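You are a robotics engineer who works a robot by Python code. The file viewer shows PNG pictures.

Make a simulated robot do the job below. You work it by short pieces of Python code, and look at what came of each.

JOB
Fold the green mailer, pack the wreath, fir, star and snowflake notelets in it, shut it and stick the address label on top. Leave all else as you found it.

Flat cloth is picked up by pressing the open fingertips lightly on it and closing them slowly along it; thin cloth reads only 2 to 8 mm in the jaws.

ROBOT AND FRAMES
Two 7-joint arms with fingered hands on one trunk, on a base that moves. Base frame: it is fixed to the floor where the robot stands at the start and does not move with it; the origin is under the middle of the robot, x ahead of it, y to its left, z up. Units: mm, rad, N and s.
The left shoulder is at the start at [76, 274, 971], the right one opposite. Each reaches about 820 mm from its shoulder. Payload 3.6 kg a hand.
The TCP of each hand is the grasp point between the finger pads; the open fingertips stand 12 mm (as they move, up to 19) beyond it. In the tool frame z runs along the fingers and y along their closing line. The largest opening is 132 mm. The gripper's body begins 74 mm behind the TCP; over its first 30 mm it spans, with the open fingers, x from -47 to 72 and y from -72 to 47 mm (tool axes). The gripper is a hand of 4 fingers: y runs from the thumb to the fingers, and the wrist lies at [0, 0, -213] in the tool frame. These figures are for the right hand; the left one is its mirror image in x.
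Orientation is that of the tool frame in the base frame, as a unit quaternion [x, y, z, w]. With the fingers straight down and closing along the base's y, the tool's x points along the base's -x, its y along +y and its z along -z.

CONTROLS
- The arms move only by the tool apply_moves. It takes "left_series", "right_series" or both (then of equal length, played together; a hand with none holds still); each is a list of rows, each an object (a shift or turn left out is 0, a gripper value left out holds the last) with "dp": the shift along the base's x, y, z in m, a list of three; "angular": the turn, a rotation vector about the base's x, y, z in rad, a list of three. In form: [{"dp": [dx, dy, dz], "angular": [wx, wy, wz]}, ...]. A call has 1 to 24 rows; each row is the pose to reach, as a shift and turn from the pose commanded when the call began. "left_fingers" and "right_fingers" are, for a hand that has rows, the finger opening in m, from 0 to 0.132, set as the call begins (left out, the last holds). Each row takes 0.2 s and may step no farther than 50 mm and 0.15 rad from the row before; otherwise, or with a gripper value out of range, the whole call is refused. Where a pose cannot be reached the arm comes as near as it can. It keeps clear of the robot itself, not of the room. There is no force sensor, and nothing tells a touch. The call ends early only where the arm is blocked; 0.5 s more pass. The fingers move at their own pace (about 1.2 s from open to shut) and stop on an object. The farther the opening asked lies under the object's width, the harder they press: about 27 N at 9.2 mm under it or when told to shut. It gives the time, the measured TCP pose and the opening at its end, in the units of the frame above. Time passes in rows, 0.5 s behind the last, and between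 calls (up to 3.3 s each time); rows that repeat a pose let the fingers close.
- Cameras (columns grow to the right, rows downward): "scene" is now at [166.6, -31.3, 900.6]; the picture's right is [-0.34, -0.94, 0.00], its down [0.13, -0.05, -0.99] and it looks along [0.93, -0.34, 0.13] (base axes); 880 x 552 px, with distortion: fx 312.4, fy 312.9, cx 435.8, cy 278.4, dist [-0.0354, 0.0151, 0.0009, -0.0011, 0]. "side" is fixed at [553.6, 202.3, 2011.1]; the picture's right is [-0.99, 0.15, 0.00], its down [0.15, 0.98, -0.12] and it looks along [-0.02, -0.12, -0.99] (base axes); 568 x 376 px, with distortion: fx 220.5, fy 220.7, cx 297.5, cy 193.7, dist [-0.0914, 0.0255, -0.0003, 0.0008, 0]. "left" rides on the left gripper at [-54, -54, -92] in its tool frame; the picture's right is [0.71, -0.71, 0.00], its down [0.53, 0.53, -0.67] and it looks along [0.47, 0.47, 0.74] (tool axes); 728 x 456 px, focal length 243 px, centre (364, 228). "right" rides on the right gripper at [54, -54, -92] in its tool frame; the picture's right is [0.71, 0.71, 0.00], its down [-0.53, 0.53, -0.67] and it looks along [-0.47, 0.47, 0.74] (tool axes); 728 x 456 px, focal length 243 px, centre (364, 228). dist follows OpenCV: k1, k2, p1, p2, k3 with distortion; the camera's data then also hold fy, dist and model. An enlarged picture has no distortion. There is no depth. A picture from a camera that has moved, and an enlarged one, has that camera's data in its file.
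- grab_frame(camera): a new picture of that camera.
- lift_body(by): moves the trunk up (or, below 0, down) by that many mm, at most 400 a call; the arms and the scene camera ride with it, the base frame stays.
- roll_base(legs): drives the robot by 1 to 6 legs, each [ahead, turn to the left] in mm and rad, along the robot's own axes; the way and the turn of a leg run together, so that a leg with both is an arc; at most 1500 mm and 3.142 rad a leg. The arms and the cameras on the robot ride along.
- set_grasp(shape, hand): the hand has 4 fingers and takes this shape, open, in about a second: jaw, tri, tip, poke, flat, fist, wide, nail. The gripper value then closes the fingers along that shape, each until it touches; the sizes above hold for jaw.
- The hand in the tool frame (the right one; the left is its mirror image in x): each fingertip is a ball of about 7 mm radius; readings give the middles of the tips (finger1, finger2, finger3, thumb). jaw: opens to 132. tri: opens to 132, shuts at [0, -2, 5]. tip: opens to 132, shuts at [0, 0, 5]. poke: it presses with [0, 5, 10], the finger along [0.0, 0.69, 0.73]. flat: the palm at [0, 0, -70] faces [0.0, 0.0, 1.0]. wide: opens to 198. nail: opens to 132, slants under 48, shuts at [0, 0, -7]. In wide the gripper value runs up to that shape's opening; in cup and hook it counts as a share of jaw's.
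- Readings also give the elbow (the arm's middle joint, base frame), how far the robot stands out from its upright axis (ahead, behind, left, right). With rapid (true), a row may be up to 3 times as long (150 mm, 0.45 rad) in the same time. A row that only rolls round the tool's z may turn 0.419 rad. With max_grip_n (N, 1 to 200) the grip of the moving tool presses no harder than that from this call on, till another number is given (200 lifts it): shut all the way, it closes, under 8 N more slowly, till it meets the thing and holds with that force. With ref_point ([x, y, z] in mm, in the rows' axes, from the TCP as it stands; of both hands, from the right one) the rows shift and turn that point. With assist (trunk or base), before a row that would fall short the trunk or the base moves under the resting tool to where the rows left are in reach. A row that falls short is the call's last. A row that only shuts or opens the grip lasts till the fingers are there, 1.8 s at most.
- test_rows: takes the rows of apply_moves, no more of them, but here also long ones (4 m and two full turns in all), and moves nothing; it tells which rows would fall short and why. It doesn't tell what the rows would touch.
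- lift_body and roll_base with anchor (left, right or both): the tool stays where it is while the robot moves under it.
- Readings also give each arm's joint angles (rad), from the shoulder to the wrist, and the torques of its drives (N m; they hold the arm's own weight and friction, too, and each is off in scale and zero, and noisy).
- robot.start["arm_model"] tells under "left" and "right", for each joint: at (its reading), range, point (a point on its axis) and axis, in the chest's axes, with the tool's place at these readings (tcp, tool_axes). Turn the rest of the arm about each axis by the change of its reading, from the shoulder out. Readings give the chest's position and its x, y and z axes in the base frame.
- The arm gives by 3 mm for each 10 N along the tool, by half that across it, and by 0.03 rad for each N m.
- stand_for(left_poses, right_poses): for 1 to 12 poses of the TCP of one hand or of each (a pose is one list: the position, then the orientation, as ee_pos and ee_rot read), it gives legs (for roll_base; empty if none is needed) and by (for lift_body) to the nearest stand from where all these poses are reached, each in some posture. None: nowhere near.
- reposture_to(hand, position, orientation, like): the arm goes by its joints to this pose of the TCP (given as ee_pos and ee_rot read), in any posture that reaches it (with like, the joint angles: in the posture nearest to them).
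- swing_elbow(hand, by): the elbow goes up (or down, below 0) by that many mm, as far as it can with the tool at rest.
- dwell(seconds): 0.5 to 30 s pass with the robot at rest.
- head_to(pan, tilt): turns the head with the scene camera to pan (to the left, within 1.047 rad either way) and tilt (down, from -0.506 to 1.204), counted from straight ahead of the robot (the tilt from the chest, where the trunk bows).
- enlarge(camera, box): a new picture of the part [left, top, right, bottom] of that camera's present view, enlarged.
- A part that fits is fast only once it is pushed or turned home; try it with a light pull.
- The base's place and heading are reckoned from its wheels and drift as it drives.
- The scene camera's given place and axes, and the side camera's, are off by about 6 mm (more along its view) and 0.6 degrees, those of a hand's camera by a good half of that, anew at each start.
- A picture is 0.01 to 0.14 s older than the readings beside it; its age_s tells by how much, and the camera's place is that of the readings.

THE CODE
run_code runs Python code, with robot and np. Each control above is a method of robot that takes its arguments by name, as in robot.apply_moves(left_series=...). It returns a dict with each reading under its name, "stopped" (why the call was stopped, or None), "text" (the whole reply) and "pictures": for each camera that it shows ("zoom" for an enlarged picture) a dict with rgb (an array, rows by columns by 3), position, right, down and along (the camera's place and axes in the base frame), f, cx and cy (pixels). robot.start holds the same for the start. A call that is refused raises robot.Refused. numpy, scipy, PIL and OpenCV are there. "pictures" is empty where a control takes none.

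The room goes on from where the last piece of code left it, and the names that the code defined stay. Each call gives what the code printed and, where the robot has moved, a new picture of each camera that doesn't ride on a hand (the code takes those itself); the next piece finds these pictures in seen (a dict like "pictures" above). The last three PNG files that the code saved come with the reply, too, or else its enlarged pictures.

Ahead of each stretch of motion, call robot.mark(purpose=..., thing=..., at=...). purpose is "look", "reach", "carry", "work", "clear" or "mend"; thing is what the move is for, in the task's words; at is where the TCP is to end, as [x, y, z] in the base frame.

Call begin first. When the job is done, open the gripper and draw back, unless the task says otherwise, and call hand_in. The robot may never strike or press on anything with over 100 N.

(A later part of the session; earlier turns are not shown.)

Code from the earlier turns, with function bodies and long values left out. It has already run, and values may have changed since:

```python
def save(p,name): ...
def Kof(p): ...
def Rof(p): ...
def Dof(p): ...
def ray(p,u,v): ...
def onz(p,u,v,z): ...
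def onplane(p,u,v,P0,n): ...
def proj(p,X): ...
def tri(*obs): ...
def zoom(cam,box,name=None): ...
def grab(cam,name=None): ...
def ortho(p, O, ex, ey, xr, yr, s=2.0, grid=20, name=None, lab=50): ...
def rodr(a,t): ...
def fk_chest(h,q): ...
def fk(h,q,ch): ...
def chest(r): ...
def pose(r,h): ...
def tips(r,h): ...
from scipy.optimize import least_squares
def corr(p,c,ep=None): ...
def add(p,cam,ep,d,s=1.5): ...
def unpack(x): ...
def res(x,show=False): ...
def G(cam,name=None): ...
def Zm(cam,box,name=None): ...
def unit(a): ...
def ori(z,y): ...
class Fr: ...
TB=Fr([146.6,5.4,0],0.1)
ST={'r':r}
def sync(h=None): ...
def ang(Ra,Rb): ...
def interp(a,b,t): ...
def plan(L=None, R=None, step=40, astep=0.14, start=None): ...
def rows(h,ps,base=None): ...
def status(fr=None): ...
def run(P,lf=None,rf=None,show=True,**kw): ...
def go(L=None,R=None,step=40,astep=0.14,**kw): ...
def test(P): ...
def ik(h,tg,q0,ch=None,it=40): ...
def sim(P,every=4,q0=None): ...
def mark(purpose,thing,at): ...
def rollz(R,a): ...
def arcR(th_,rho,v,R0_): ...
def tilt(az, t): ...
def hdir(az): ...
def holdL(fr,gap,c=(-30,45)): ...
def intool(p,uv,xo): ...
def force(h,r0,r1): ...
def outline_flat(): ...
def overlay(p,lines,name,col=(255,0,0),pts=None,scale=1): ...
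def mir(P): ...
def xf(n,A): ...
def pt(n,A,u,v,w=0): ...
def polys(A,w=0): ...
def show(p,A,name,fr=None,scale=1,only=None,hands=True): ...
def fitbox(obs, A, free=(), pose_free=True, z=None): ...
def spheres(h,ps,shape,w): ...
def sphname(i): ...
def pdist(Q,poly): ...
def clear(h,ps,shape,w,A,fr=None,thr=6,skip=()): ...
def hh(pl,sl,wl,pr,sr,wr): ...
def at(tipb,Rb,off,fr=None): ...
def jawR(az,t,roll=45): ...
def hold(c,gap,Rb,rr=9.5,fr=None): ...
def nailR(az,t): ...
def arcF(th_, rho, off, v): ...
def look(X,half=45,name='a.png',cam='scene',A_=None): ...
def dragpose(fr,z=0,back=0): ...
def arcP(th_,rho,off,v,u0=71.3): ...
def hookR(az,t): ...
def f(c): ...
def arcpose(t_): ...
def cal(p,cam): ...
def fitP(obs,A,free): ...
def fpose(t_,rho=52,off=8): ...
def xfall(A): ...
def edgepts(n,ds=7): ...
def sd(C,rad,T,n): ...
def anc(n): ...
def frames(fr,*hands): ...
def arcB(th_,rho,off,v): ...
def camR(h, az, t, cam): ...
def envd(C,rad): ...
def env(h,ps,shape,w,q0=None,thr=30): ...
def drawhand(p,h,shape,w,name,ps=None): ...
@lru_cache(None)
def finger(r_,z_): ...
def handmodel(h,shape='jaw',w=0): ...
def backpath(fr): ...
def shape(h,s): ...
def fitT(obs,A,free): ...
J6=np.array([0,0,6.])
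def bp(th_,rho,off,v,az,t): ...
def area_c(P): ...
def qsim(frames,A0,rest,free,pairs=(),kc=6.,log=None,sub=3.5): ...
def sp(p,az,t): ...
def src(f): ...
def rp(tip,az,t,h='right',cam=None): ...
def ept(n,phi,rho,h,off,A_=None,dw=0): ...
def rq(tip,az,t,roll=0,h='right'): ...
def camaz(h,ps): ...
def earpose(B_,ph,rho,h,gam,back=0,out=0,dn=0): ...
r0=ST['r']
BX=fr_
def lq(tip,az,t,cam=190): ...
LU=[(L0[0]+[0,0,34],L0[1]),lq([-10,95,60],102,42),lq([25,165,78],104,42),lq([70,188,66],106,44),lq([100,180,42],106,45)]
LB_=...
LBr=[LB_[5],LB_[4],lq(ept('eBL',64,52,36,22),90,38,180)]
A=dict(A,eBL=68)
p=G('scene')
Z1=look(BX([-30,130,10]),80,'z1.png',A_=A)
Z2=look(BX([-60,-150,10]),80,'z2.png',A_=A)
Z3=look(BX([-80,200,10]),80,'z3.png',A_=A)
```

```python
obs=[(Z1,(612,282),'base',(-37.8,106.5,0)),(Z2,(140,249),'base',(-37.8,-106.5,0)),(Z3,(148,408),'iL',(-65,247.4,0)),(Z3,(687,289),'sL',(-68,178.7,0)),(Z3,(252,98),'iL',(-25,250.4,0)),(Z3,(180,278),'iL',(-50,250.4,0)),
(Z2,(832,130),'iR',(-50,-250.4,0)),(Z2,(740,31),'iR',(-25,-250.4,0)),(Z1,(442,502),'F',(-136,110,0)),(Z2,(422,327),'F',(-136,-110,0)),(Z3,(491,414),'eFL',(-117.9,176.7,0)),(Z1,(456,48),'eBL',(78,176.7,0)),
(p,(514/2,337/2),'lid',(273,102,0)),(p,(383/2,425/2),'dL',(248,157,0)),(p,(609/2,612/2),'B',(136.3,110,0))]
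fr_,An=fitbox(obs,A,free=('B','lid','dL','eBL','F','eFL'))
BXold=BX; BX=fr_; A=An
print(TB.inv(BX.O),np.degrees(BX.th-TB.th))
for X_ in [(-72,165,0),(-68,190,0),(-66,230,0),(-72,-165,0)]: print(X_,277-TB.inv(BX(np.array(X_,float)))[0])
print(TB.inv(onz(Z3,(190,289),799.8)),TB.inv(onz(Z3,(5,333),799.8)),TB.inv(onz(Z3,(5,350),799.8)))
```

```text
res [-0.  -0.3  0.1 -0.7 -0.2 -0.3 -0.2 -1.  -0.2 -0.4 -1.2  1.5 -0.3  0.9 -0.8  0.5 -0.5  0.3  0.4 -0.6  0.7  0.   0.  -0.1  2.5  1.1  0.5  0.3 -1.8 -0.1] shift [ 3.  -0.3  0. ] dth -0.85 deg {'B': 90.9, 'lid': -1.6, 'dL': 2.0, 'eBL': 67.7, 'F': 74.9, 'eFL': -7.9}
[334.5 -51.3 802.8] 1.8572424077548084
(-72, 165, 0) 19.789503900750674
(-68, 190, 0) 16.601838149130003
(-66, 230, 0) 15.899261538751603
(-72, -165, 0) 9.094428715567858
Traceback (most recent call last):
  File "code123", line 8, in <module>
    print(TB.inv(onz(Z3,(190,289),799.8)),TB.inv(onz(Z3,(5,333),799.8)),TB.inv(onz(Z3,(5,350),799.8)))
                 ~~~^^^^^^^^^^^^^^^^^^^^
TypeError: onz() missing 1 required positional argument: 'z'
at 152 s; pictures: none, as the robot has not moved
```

```python
LT=[lq([-25,180,76],86,40,178),lq([-78,188,84],82,40,174),lq([-110,178,64],82,38,172)]
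LF=[lq(ept('eFL',ph,rho,h,off,dw=dw),az,t,az+90) for ph,rho,h,off,dw,az,t in [(-8,50,36,31,0,82,38),(10,48,36,15,3,84,38),(36,48,34,15,5,86,38),(62,48,32,15,4,86,38),(90,48,30,15,0,84,36),(116,48,28,15,-4,80,33),(138,48,26,15,-7,72,30)]]
LFr=[LF[5],LF[4],lq(ept('eFL',62,52,34,22,dw=-5),95,36,190)]
P1=plan(L=LT+LF[:1],step=[30,30,25,22])
print([clear('left',w,'jaw',0,A,thr=3) for w in P1['left']])
mark('reach','left front ear of the mailer',LF[0][0])
r=run(P1,show=False)
mark('work','left front ear of the mailer',LF[-1][0])
r=go(L=LF[1:]+LFr,step=16)
A=dict(A,eFL=66,F=68)
p=G('scene'); show(p,A,'s1.png',scale=2)
pl=G('left','l0.png')
```

```text
[[], [], [], [], [], [], [], [], ['eFL:f38 -1'], ['eFL:f27 -2']]
L tcp [-50.6 157.2  47.8] err [-0.7 -0.2  0.3] aerr 0.003 w 0.0 q [1.09, 1.0, -1.76, 2.28, -2.46, 0.55, -1.9] elb [ 268.8  485.  1157.6]
   tau [7.48, 5.25, 3.53, 0.21, -0.24, -0.3, 0.28]
R tcp [ 32.3 -89.6  11.1] err [ 4.8 -3.   9.3] aerr 0.026 w 4.5 q [0.94, 0.58, -1.44, 1.99, -2.5, 1.64, 2.87] elb [ 291.6 -385.7 1066.5]
   tau [2.54, -0.56, -3.61, 0.76, 2.96, -1.26, -0.5]
t 159.8 chest [150.5, 5.0, 1212.4] stopped None
at 160 s; pictures: scene, side, s1.png, l0.png
```

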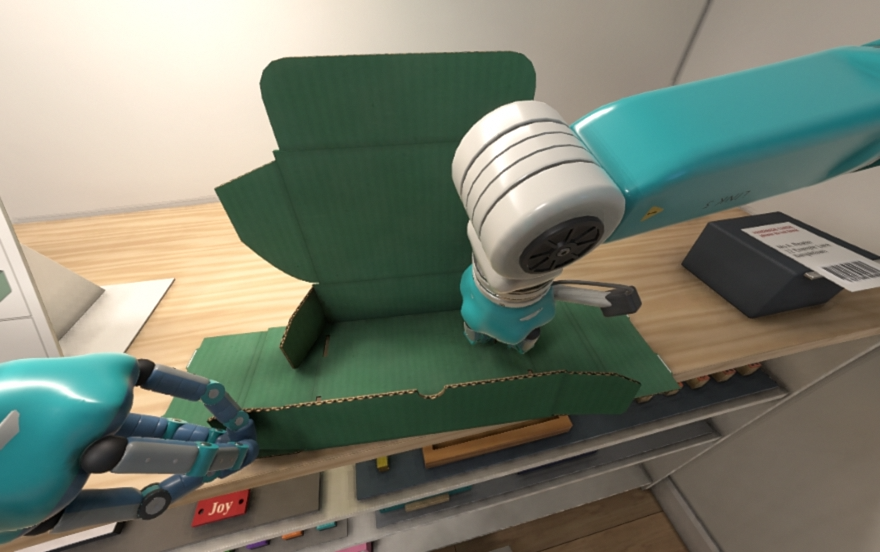

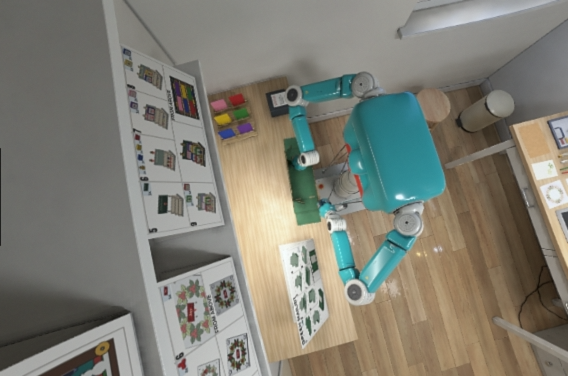

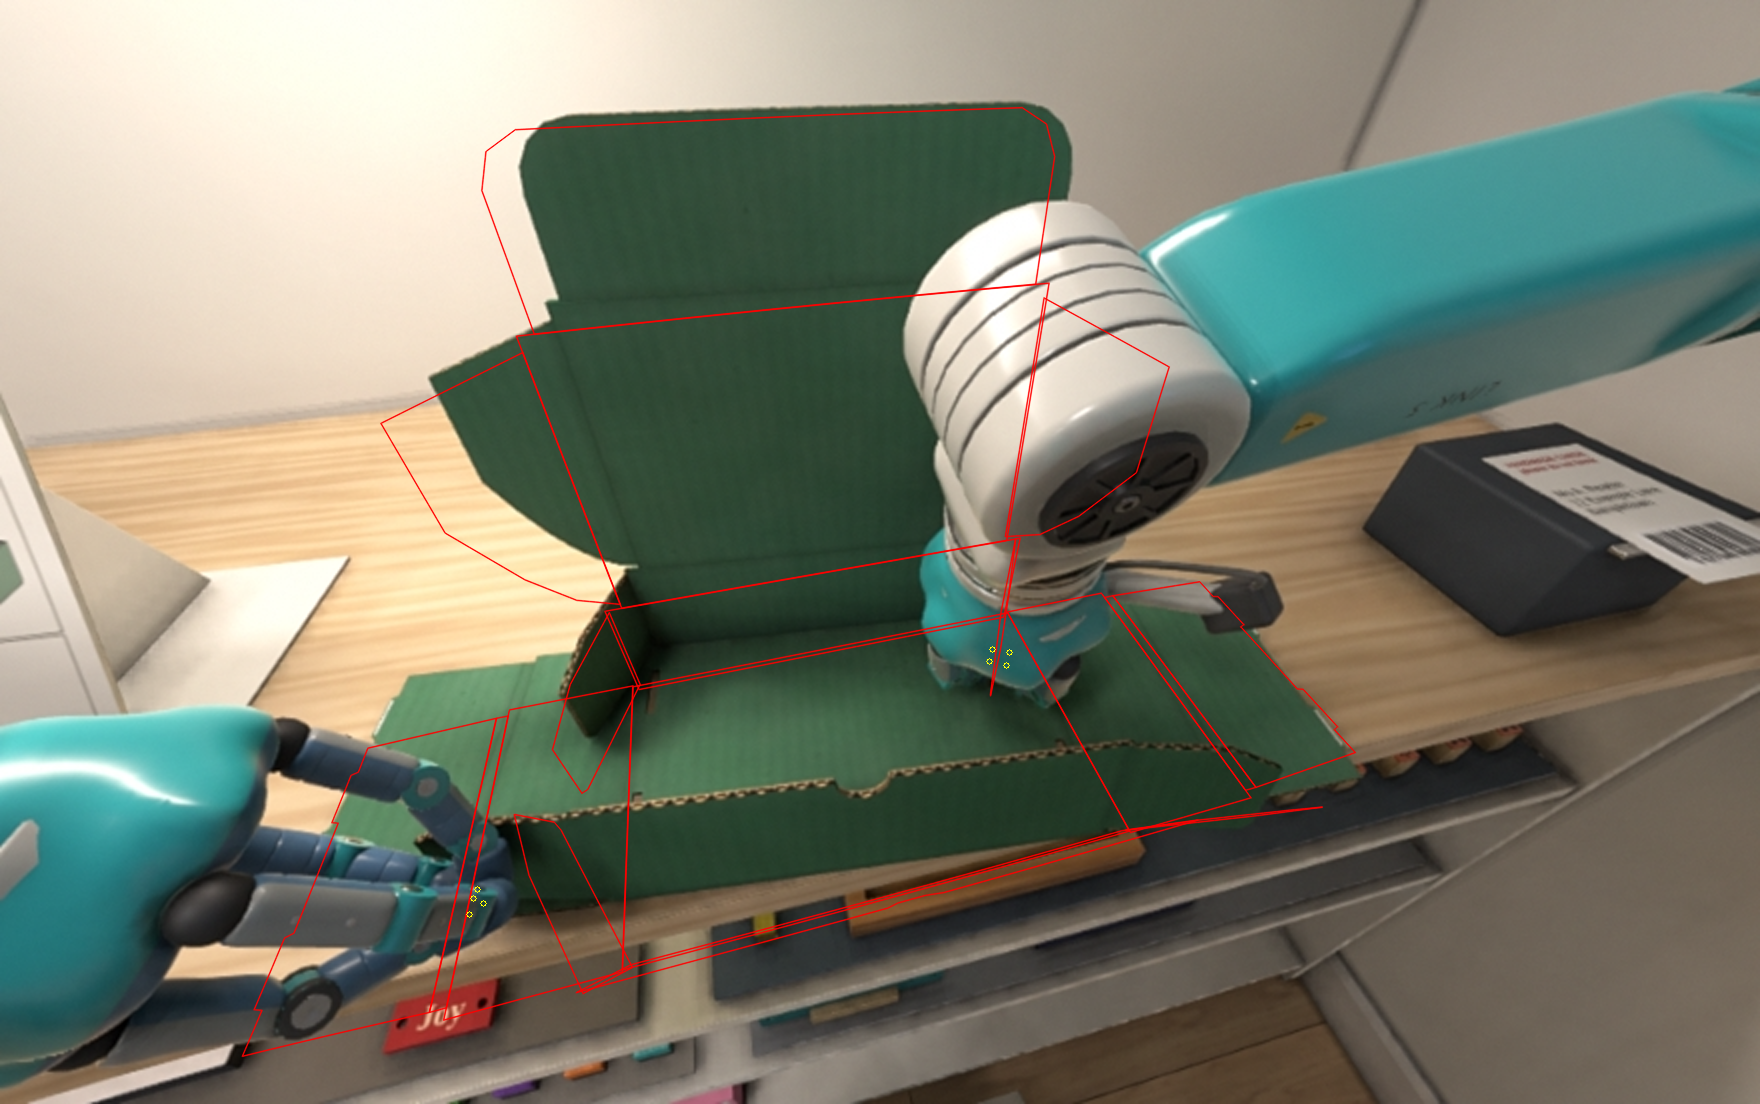

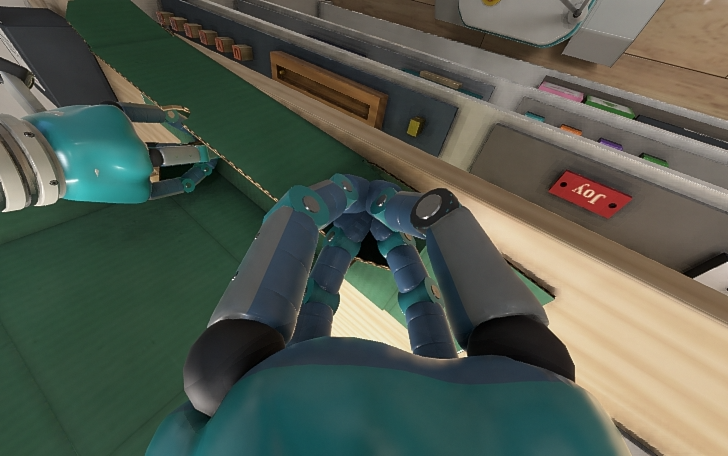

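```python
Z1=Zm('scene',[170,370,330,470],'z1.png')
Z2=Zm('left',[420,180,620,330],'z2.png')
Z3=Zm('left',[280,130,480,300],'z3.png')
print(force('right',r0,r))
```

```text
[ 8.8 -4.8 28.8]
at 160 s; pictures: z1.png, z2.png, z3.png
```

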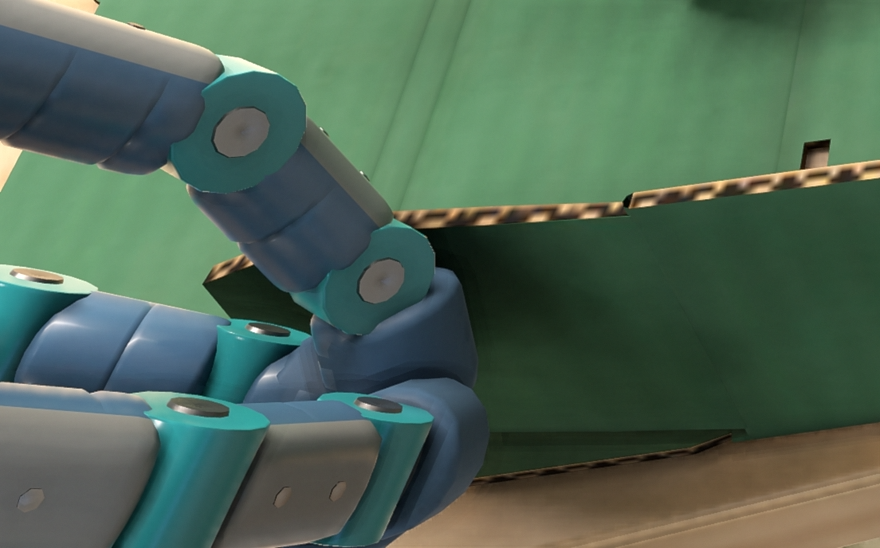

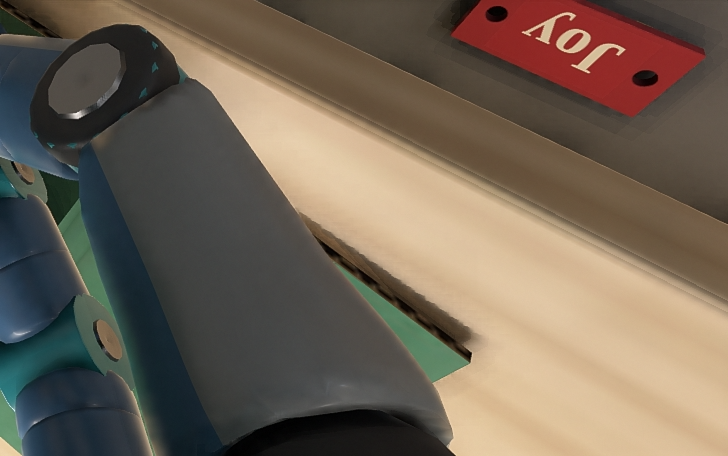

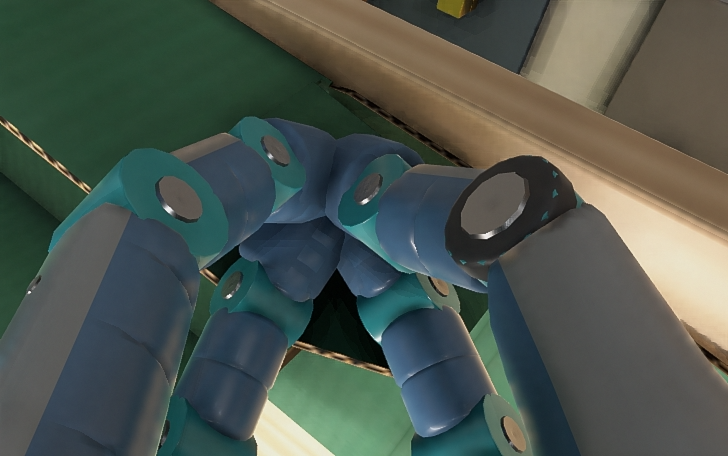

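```python
Z4=Zm('scene',[170,310,350,420],'z1.png')
Z5=Zm('scene',[530,320,700,425],'z2.png')
Z6=Zm('scene',[200,130,360,300],'z3.png')
```

```text
at 160 s; pictures: z1.png, z2.png, z3.png
```

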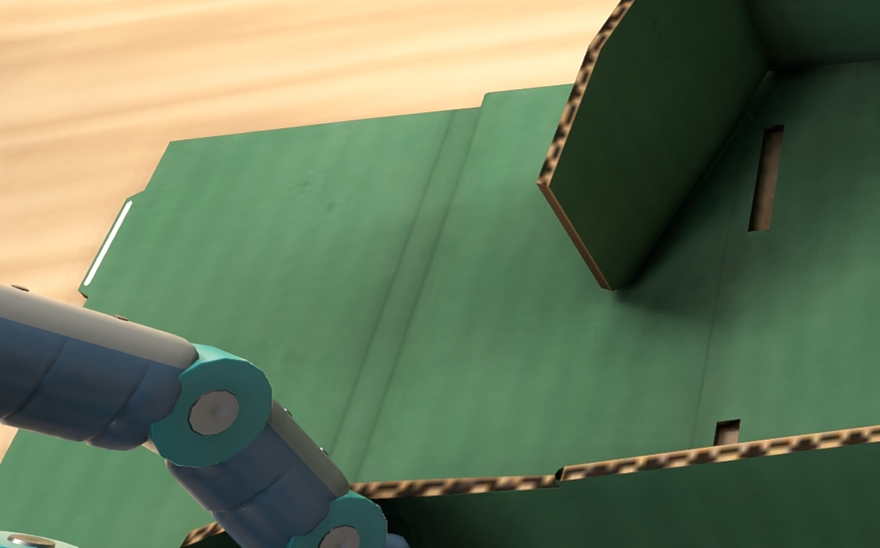

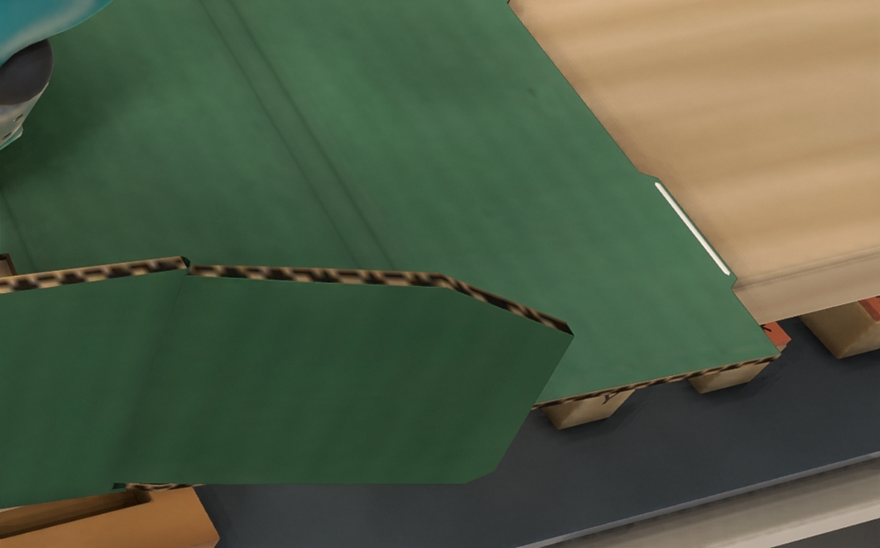

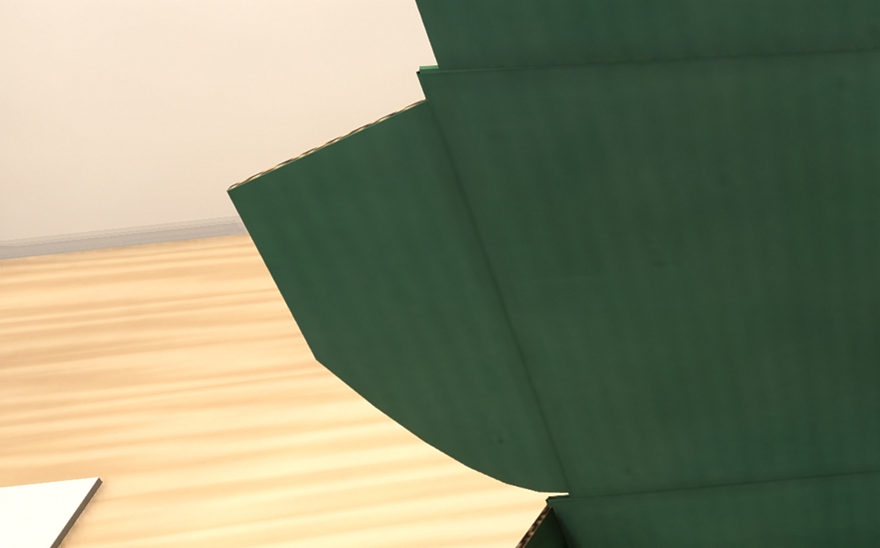

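```python
obs=[(Z4,(766,178),'base',(37.8,106.5,0)),(Z4,(170,141),'iL',(65,247.4,0)),(Z4,(486,93),'oL',(72,178.7,0)),(Z4,(127,198),'iL',(50,250.4,0)),(Z4,(79,289),'iL',(25,250.4,0)),(Z4,(565,467),'F',(-136,110,0)),
(Z4,(615,290),'eBL',(78,176.7,0)),(Z4,(549,186),'eBL',(117.9,176.7,0)),
(Z5,(779,353),'iR',(-65,-247.4,0)),(Z5,(735,276),'iR',(-50,-250.4,0)),(Z5,(657,178),'iR',(-25,-250.4,0)),(Z5,(181,256),'F',(-136,-110,0)),(Z5,(568,324),'eFR',(-117.9,-176.7,0)),
(Z6,(420,70),'lid',(273,102,0)),(Z6,(228,191),'dL',(248,157,0)),(Z6,(548,499),'B',(136.3,110,0)),(Z1,(204,284),'eFL',(-117.9,176.7,-3)),(Z1,(390,211),'eFL',(-131.2,151.6,0)),(Z2,(472,361),'iL',(-65,247.4,0)),(Z3,(333,86),'oL',(-72,113,0))]
def fitR(obs,A,free,v0=-113):
    def f(x):
        a=dict(A); a.update(zip(free,x[4:])); Q=rodr([1,0,0],np.radians(x[3])); h0=np.array([0,v0,-3.]); fr=Fr([x[0],x[1],BX.O[2]],x[2])
        return np.r_[np.ravel([(proj(p,fr(Q@(pt(n,a,*X)-h0)+h0))-uv)*np.linalg.norm(p['position']-BX.O)/p['f'] for p,uv,n,X in obs]),(x[4:]-[A.get(k,0) for k in free])*0.01]
    s=least_squares(f,np.r_[BX.O[:2],BX.th,0,[A.get(k,0) for k in free]]); fr=Fr([s.x[0],s.x[1],BX.O[2]],s.x[2]); a=dict(A); a.update(zip(free,np.round(s.x[4:],1)))
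    print('shift',BX.inv(fr.O),'dth %.1f roll %.1f'%(np.degrees(fr.th-BX.th),s.x[3]),{k:float(a[k]) for k in free},s.fun[:2*len(obs)]); return fr,a,s.x[3]
fr_,An,ro=fitR(obs,dict(A,F=90,eFL=10),('B','lid','dL','eBL','F','eFL','eFR','oL','oR'))
fr2,An2=fitbox(obs,dict(A,F=90,eFL=10),free=('B','lid','dL','eBL','F','eFL','eFR','oL'))
print(TB.inv(fr2.O),np.degrees(fr2.th-TB.th))
print(fr2.inv(tips(r,'left')),fr2.inv(tips(r,'right')))
print(clear('left',pose(r,'left'),'jaw',0,An2,fr=fr2,thr=8))
```

```text
shift [14.6  1.7  0. ] dth -6.6 roll -0.7 {'B': 88.5, 'lid': -2.6, 'dL': 4.6, 'eBL': 69.6, 'F': 98.4, 'eFL': 10.3, 'eFR': -9.9, 'oL': 1.9, 'oR': 1.1} [-1.   1.9 -1.3  2.5 -2.   1.9 -1.   1.8 -1.9  3.  -2.4  0.4 -0.2  1.   0.2 -1.5  0.3  0.2  1.1  1.3 -0.1 -0.3 -3.7 -0.8 -2.1  1.3  1.6  1.7  1.8  1.5 -1.7
  1.5  2.1 -1.4 -7.3 -0.5 -8.1 -0.  -4.6 -1.6]
res [-1.1  0.8 -1.8  2.6 -2.5  1.4 -1.6  2.1 -2.4  3.4 -1.6 -0.3 -0.3  0.9  0.3 -1.1 -1.4  1.8 -0.6  3.1 -1.6  1.6 -1.4 -0.8 -1.2  0.8  1.7  1.3  0.5  0.4 -1.5
  0.9  0.8 -1.9 -7.7 -1.2 -8.3 -0.5 -8.1 -1.8] shift [14.2  1.   0. ] dth -6.42 deg {'B': 89.8, 'lid': -1.6, 'dL': 2.7, 'eBL': 69.3, 'F': 98.1, 'eFL': 10.1, 'eFR': -9.3, 'oL': 0.6}
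[348.7 -49.8 802.8] -4.561921875870532
[[-83.8 140.   46.5]
 [-78.1 143.9  46.2]
 [-78.5 148.1  40. ]
 [-85.  146.4  41.8]] [[ 24.  -91.2   7.5]
 [ 28.3 -83.1   7.1]
 [ 34.7 -86.    9.3]
 [ 31.8 -95.5   8.9]]
['eFL:f28 1']
at 160 s; pictures: none, as the robot has not moved
```

```python
obs2=[o for i,o in enumerate(obs) if i not in (17,18,19)]
BX,A=fitbox(obs2,dict(A,F=90,eFL=10),free=('B','lid','dL','eBL','F','eFL','eFR','oL'))
print(TB.inv(BX.O),np.degrees(BX.th-TB.th))
W=[lq([-96,152,40],100,42),lq([-108,166,24],114,52,204)]
P=plan(L=W,step=10)
env('left',P['left'],'jaw',0,thr=60)
print(clear('left',W[-1],'jaw',0,dict(A,F=75,eFL=0),thr=12))
test(P)
```

```text
res [ 0.2 -0.7 -0.2  0.5 -1.  -0.3  0.  -0.2 -0.7  0.9 -0.4 -0.1 -0.1 -0.1  0.3 -0.7 -1.5  0.2 -0.7  1.6 -1.6  0.3  0.5 -0.3 -0.4  0.2  2.8  2.1  1.4  1.1 -0.3
  1.   0.2  0.1] shift [15.8 -0.3  0. ] dth -6.49 deg {'B': 91.6, 'lid': -2.8, 'dL': 2.6, 'eBL': 67.5, 'F': 96.0, 'eFL': 8.1, 'eFR': -8.7, 'oL': 0.9}
[350.3 -51.  802.8] -4.630084039186127
left ik err 0.1 joint margins [1.57, 1.43, 0.78, 0.23, 0.04, 1.53, 1.0] {'table': '20@4 f39'}
['eFL:f28 3']
every row is in reach
left fingertips at the last pose, as now bent (base frame): [[385.0, 149.0, 832.0], [391.0, 154.0, 832.0], [391.0, 157.0, 825.0], [385.0, 154.0, 826.0]]
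at 160 s; pictures: scene, side
```

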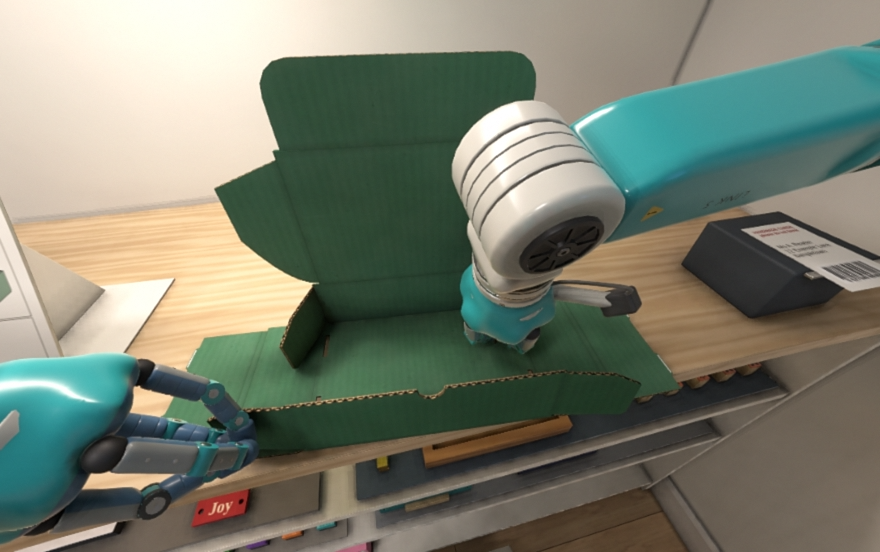

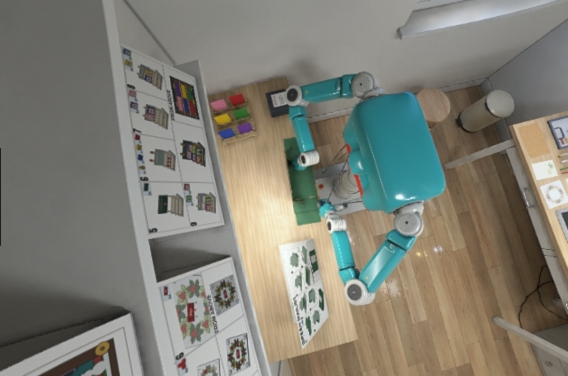

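```python
W=[lq([-93,152,39],100,42),lq([-101,166,23],114,52,204)]
mark('mend','left front ear of the mailer',W[-1][0])
r=go(L=W,step=10)
p=G('scene'); show(p,dict(A,F=78,eFL=5),'s1.png',scale=2)
pl=G('left'); show(pl,dict(A,F=78,eFL=5),'l1.png',scale=2,only=('F','eFL','oL','iL','base'))
```

```text
L tcp [-103.   170.    28.4] err [-0.1 -0.3  1.7] aerr 0.006 w 0.0 q [0.41, 1.11, -1.32, 2.27, -2.76, 0.37, -2.04] elb [ 130.5  543.7 1073. ]
   tau [3.93, 7.34, 2.39, 1.72, -0.18, -0.45, 0.25]
R tcp [ 26.4 -86.9  11. ] err [ 5.  -2.4  9.2] aerr 0.026 w 4.5 q [0.94, 0.58, -1.44, 1.99, -2.5, 1.64, 2.87] elb [ 291.1 -389.7 1065.4]
   tau [2.71, -0.64, -3.13, 0.53, 2.93, -1.13, -0.4]
t 161.3 chest [150.9, 4.6, 1212.7] stopped None
at 161 s; pictures: scene, side, s1.png, l1.png
```

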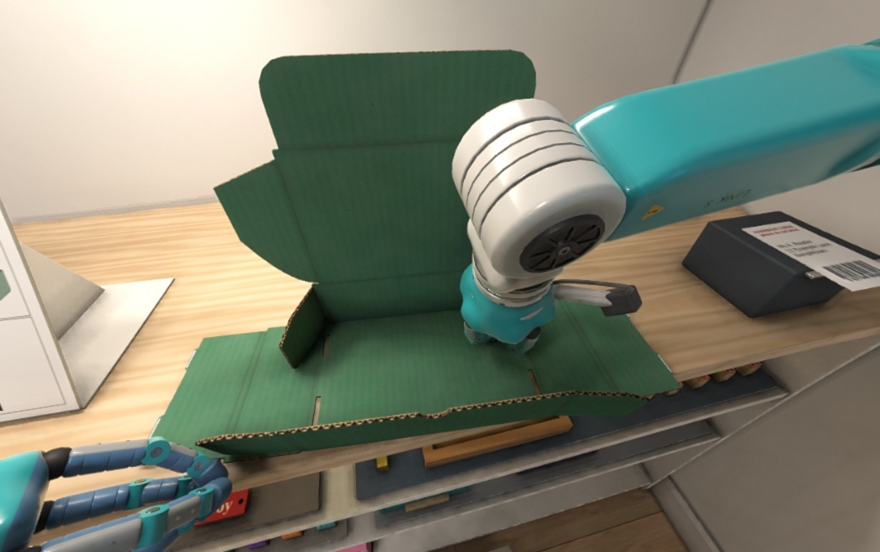

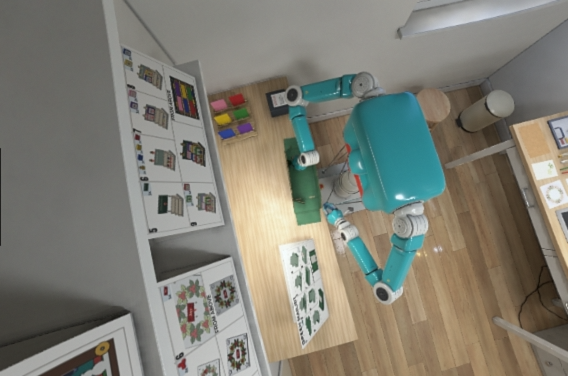

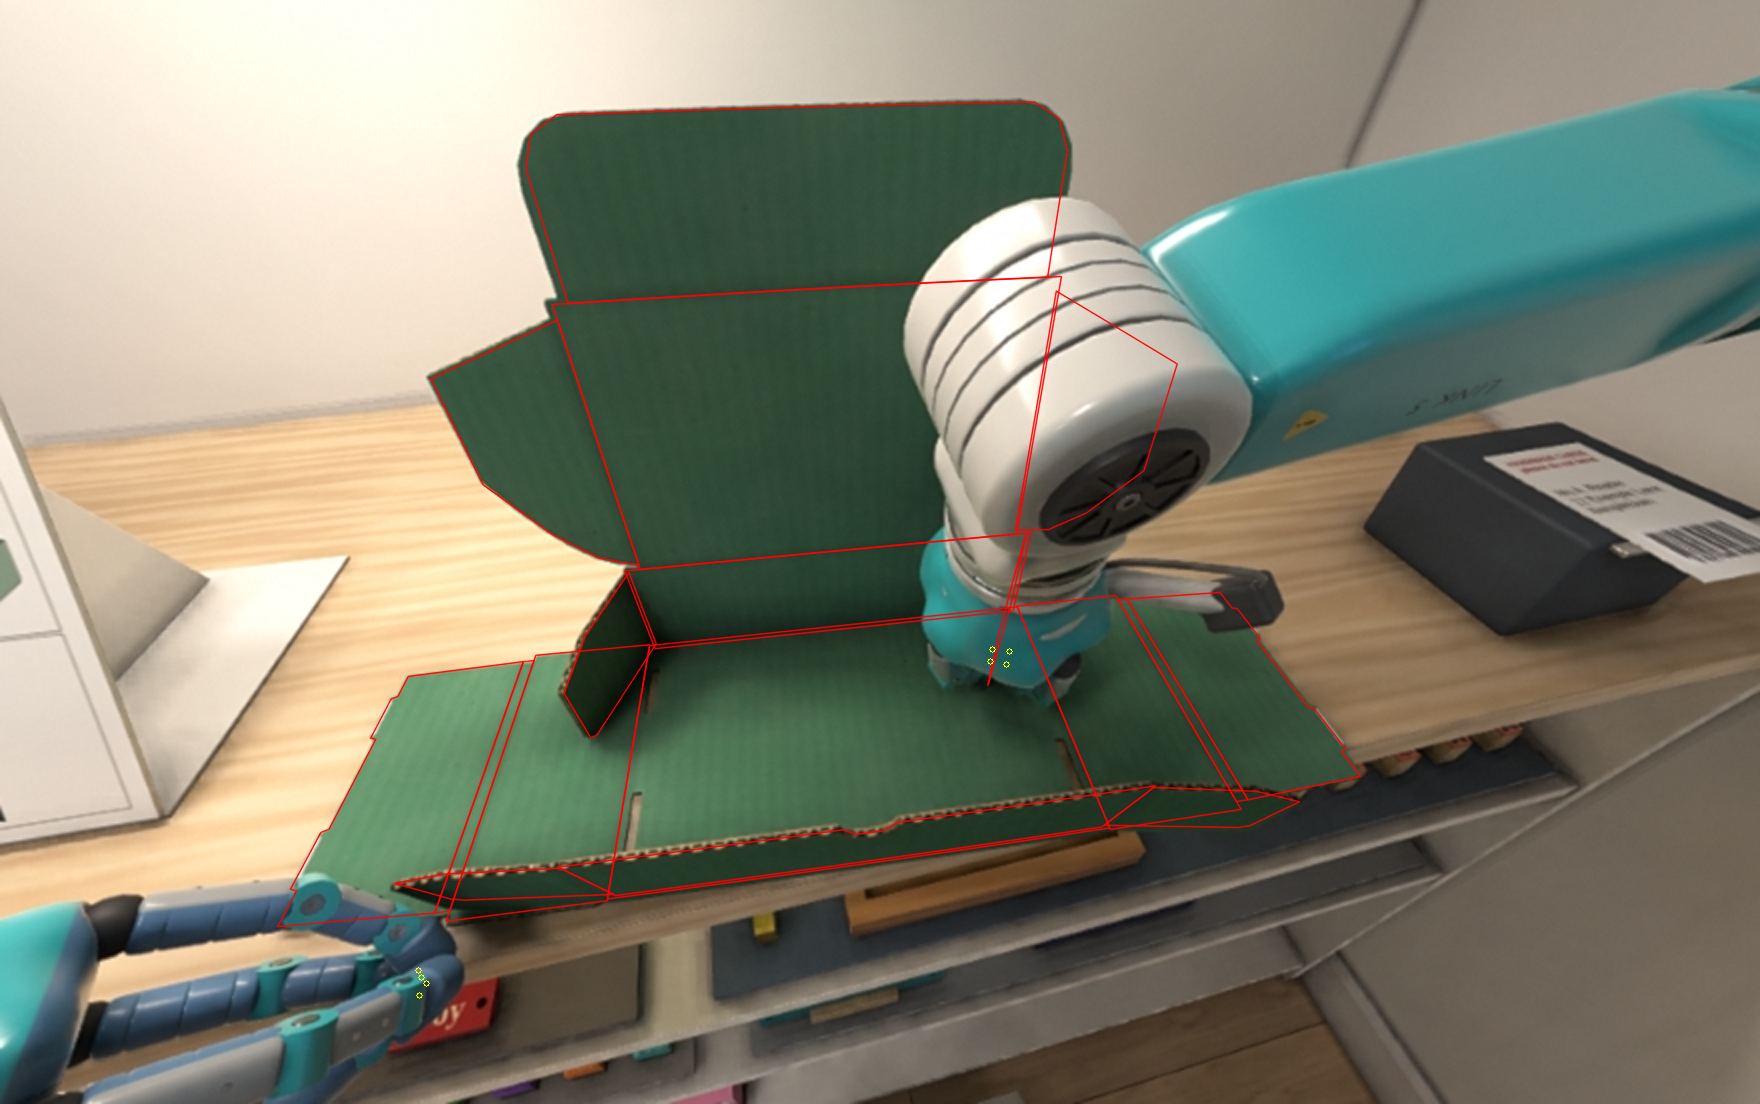

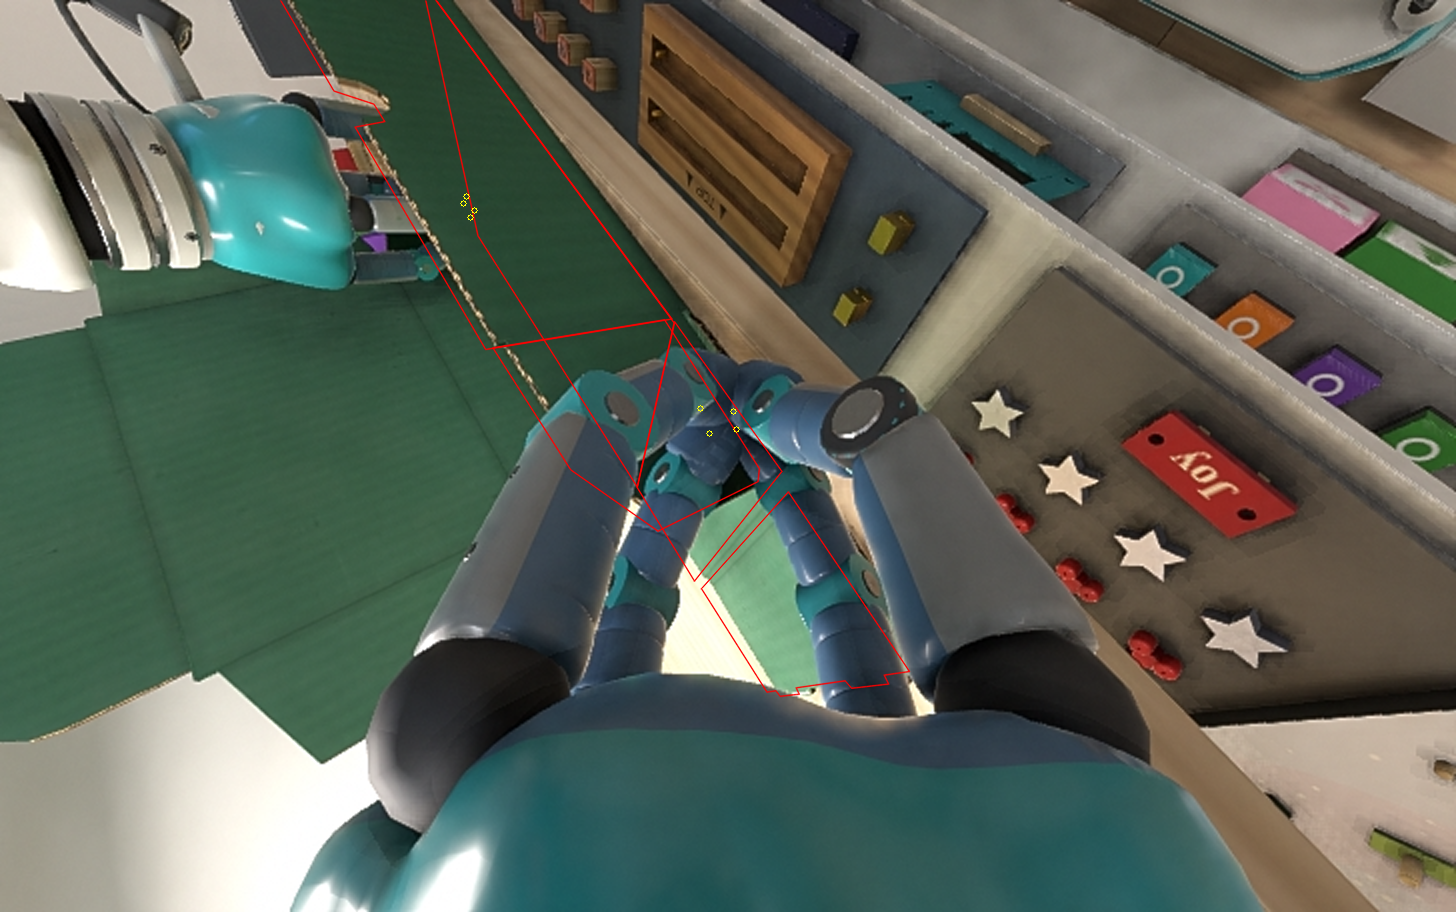

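```python
A=dict(A,F=77,eFL=5)
LF=[lq(ept('eFL',ph,rho,h,off,dw=dw),az,t,az+90) for ph,rho,h,off,dw,az,t in [(12,55,20,14,1,114,52),(28,55,20,14,2,112,52),(45,54,20,14,2,108,51),(68,52,20,14,1,100,48),(92,50,20,14,0,90,44),(116,50,20,14,-3,80,38),(136,50,20,14,-5,74,32)]]
for w in LF: print(np.round(BX.inv(w[0]+w[1]@J6)),clear('left',w,'jaw',0,A,thr=10,skip=('eFL',)))
P=plan(L=LF[:3],step=9)
mark('mend','left front ear of the mailer',LF[2][0])
r1=ST['r']
r=run(P)
print(force('left',r1,r))
p=G('scene'); show(p,dict(A,F=79,eFL=45),'s1.png',scale=2)
```

```text
[-78. 167.  18.] ['oL:f310 5', 'sL:f39 6', 'iL:f39 6', 'table:f310 9']
[-62. 165.  21.] ['oL:f310 8', 'sL:f310 8', 'iL:f39 9']
[-47. 158.  24.] []
[-33. 142.  27.] []
[-27. 122.  29.] []
[-28. 101.  32.] ['eBL:f35 -1']
[-35.  84.  31.] []
L tcp [-49.4 160.7  27.7] err [-0.6 -1.8  0.4] aerr 0.004 w 0.0 q [0.73, 1.06, -1.49, 2.11, -2.37, 0.27, -2.28] elb [ 201.2  518.7 1098.6]
   tau [6.88, 6.65, 3.4, 0.94, -0.08, -0.68, 0.23]
R tcp [ 26.4 -86.9  11. ] err [ 5.  -2.4  9.2] aerr 0.026 w 4.5 q [0.94, 0.58, -1.44, 1.99, -2.5, 1.65, 2.87] elb [ 291.1 -389.7 1065.4]
   tau [2.41, -0.35, -3.43, 0.44, 2.88, -1.37, -0.47]
t 163.1 chest [150.8, 4.8, 1212.2] stopped None
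[-4.9  2.8  0.8]
at 163 s; pictures: scene, side, s1.png
```

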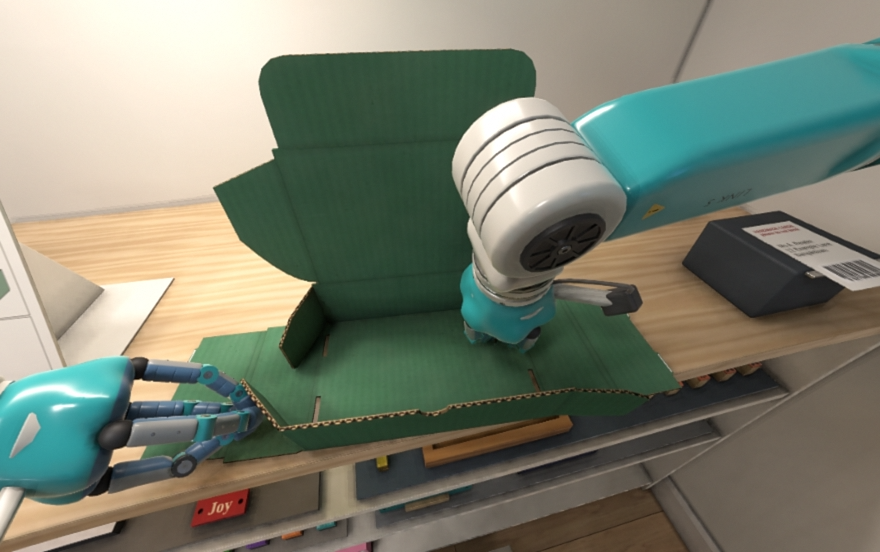

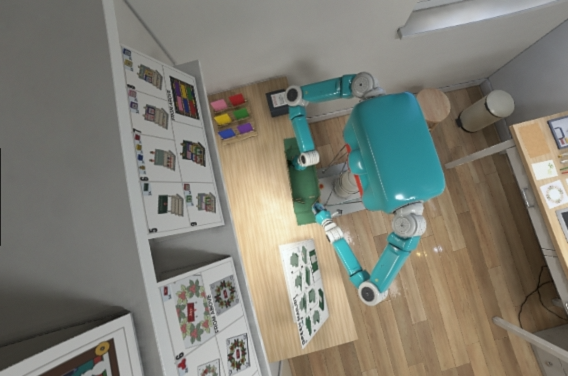

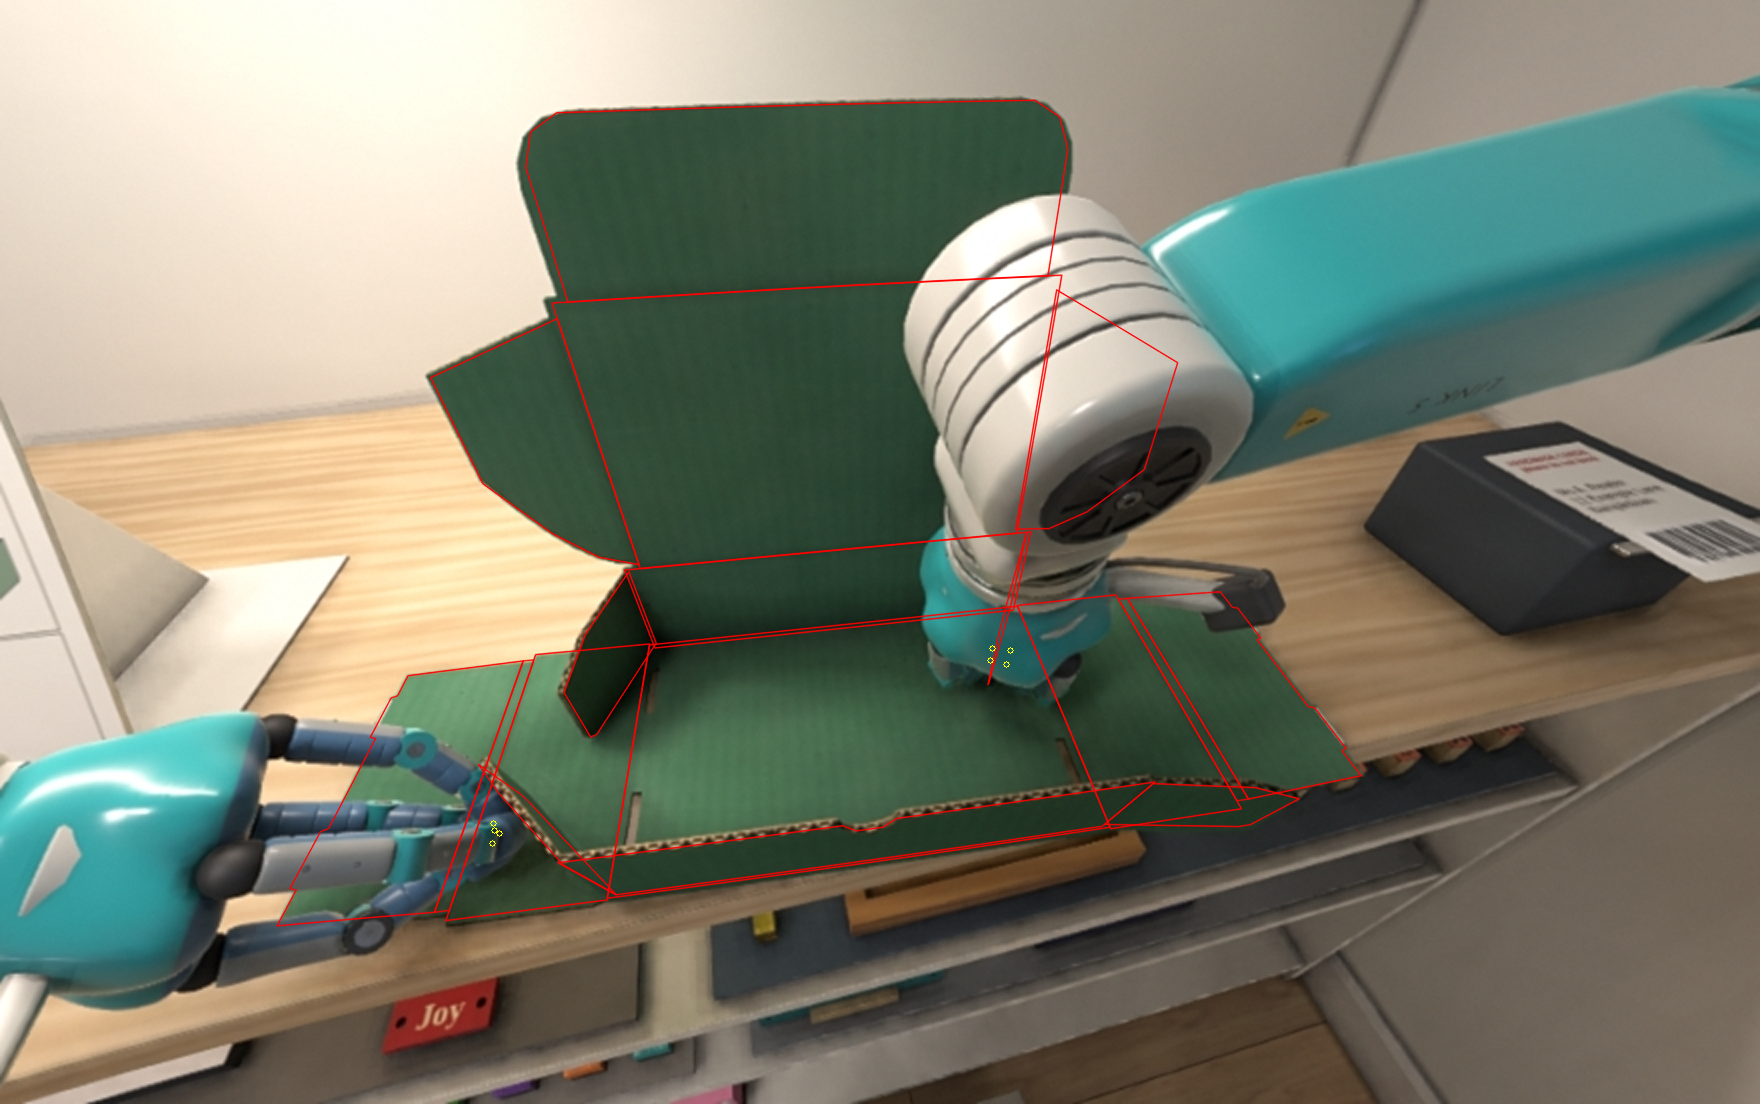

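```python
LF=[lq(ept('eFL',ph,rho,h,off,dw=dw),az,t,az+90) for ph,rho,h,off,dw,az,t in [(68,51,21,14,1,102,48),(92,48,21,14,0,98,44),(116,48,21,14,-3,92,38),(137,49,21,14,-5,82,32)]]
LFr=[LF[2],LF[1],lq(ept('eFL',66,52,34,22,dw=-5),98,38,190)]
for w in LF+LFr: print(np.round(BX.inv(w[0]+w[1]@J6)),clear('left',w,'jaw',0,dict(A,F=72),thr=8,skip=('eFL',)))
r=go(L=LF,step=13)
p1=G('scene','s0.png')
r=go(L=LFr,step=15)
p=G('scene'); show(p,dict(A,F=70,eFL=66),'s1.png',scale=2)
```

```text
[-35. 142.  28.] []
[-29. 122.  30.] []
[-30. 102.  32.] []
[-36.  84.  32.] []
[-30. 102.  32.] []
[-29. 122.  30.] []
[-45. 151.  43.] []
L tcp [-36.7  84.7  38.1] err [-0.9 -2.1  1. ] aerr 0.003 w 0.0 q [1.4, 0.67, -1.92, 1.93, -1.74, 0.4, -2.64] elb [ 336.8  379.7 1197.7]
   tau [10.04, 4.32, 3.54, -1.52, -0.06, -0.37, 0.23]
R tcp [ 26.3 -86.8  11. ] err [ 4.9 -2.3  9.2] aerr 0.026 w 4.5 q [0.94, 0.58, -1.44, 1.98, -2.5, 1.64, 2.86] elb [ 291.  -389.1 1067.8]
   tau [2.12, -0.14, -3.48, 0.77, 2.84, -1.36, -0.46]
t 165.2 chest [149.7, 4.2, 1211.9] stopped None
L tcp [-46.8 154.7  49.2] err [-1.1 -0.2  1.7] aerr 0.003 w 0.0 q [1.14, 1.0, -1.75, 2.14, -2.13, 0.42, -2.3] elb [ 270.2  480.7 1167.4]
   tau [8.57, 5.15, 3.05, -0.15, -0.02, -0.33, 0.2]
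R tcp [ 26.2 -86.8  11. ] err [ 4.8 -2.3  9.2] aerr 0.024 w 4.5 q [0.94, 0.58, -1.44, 1.98, -2.5, 1.64, 2.86] elb [ 291.5 -388.4 1065.8]
   tau [2.46, -0.37, -3.18, 0.68, 2.76, -1.24, -0.44]
t 167.1 chest [149.8, 4.2, 1211.7] stopped None
at 167 s; pictures: scene, side, s0.png, s1.png
```

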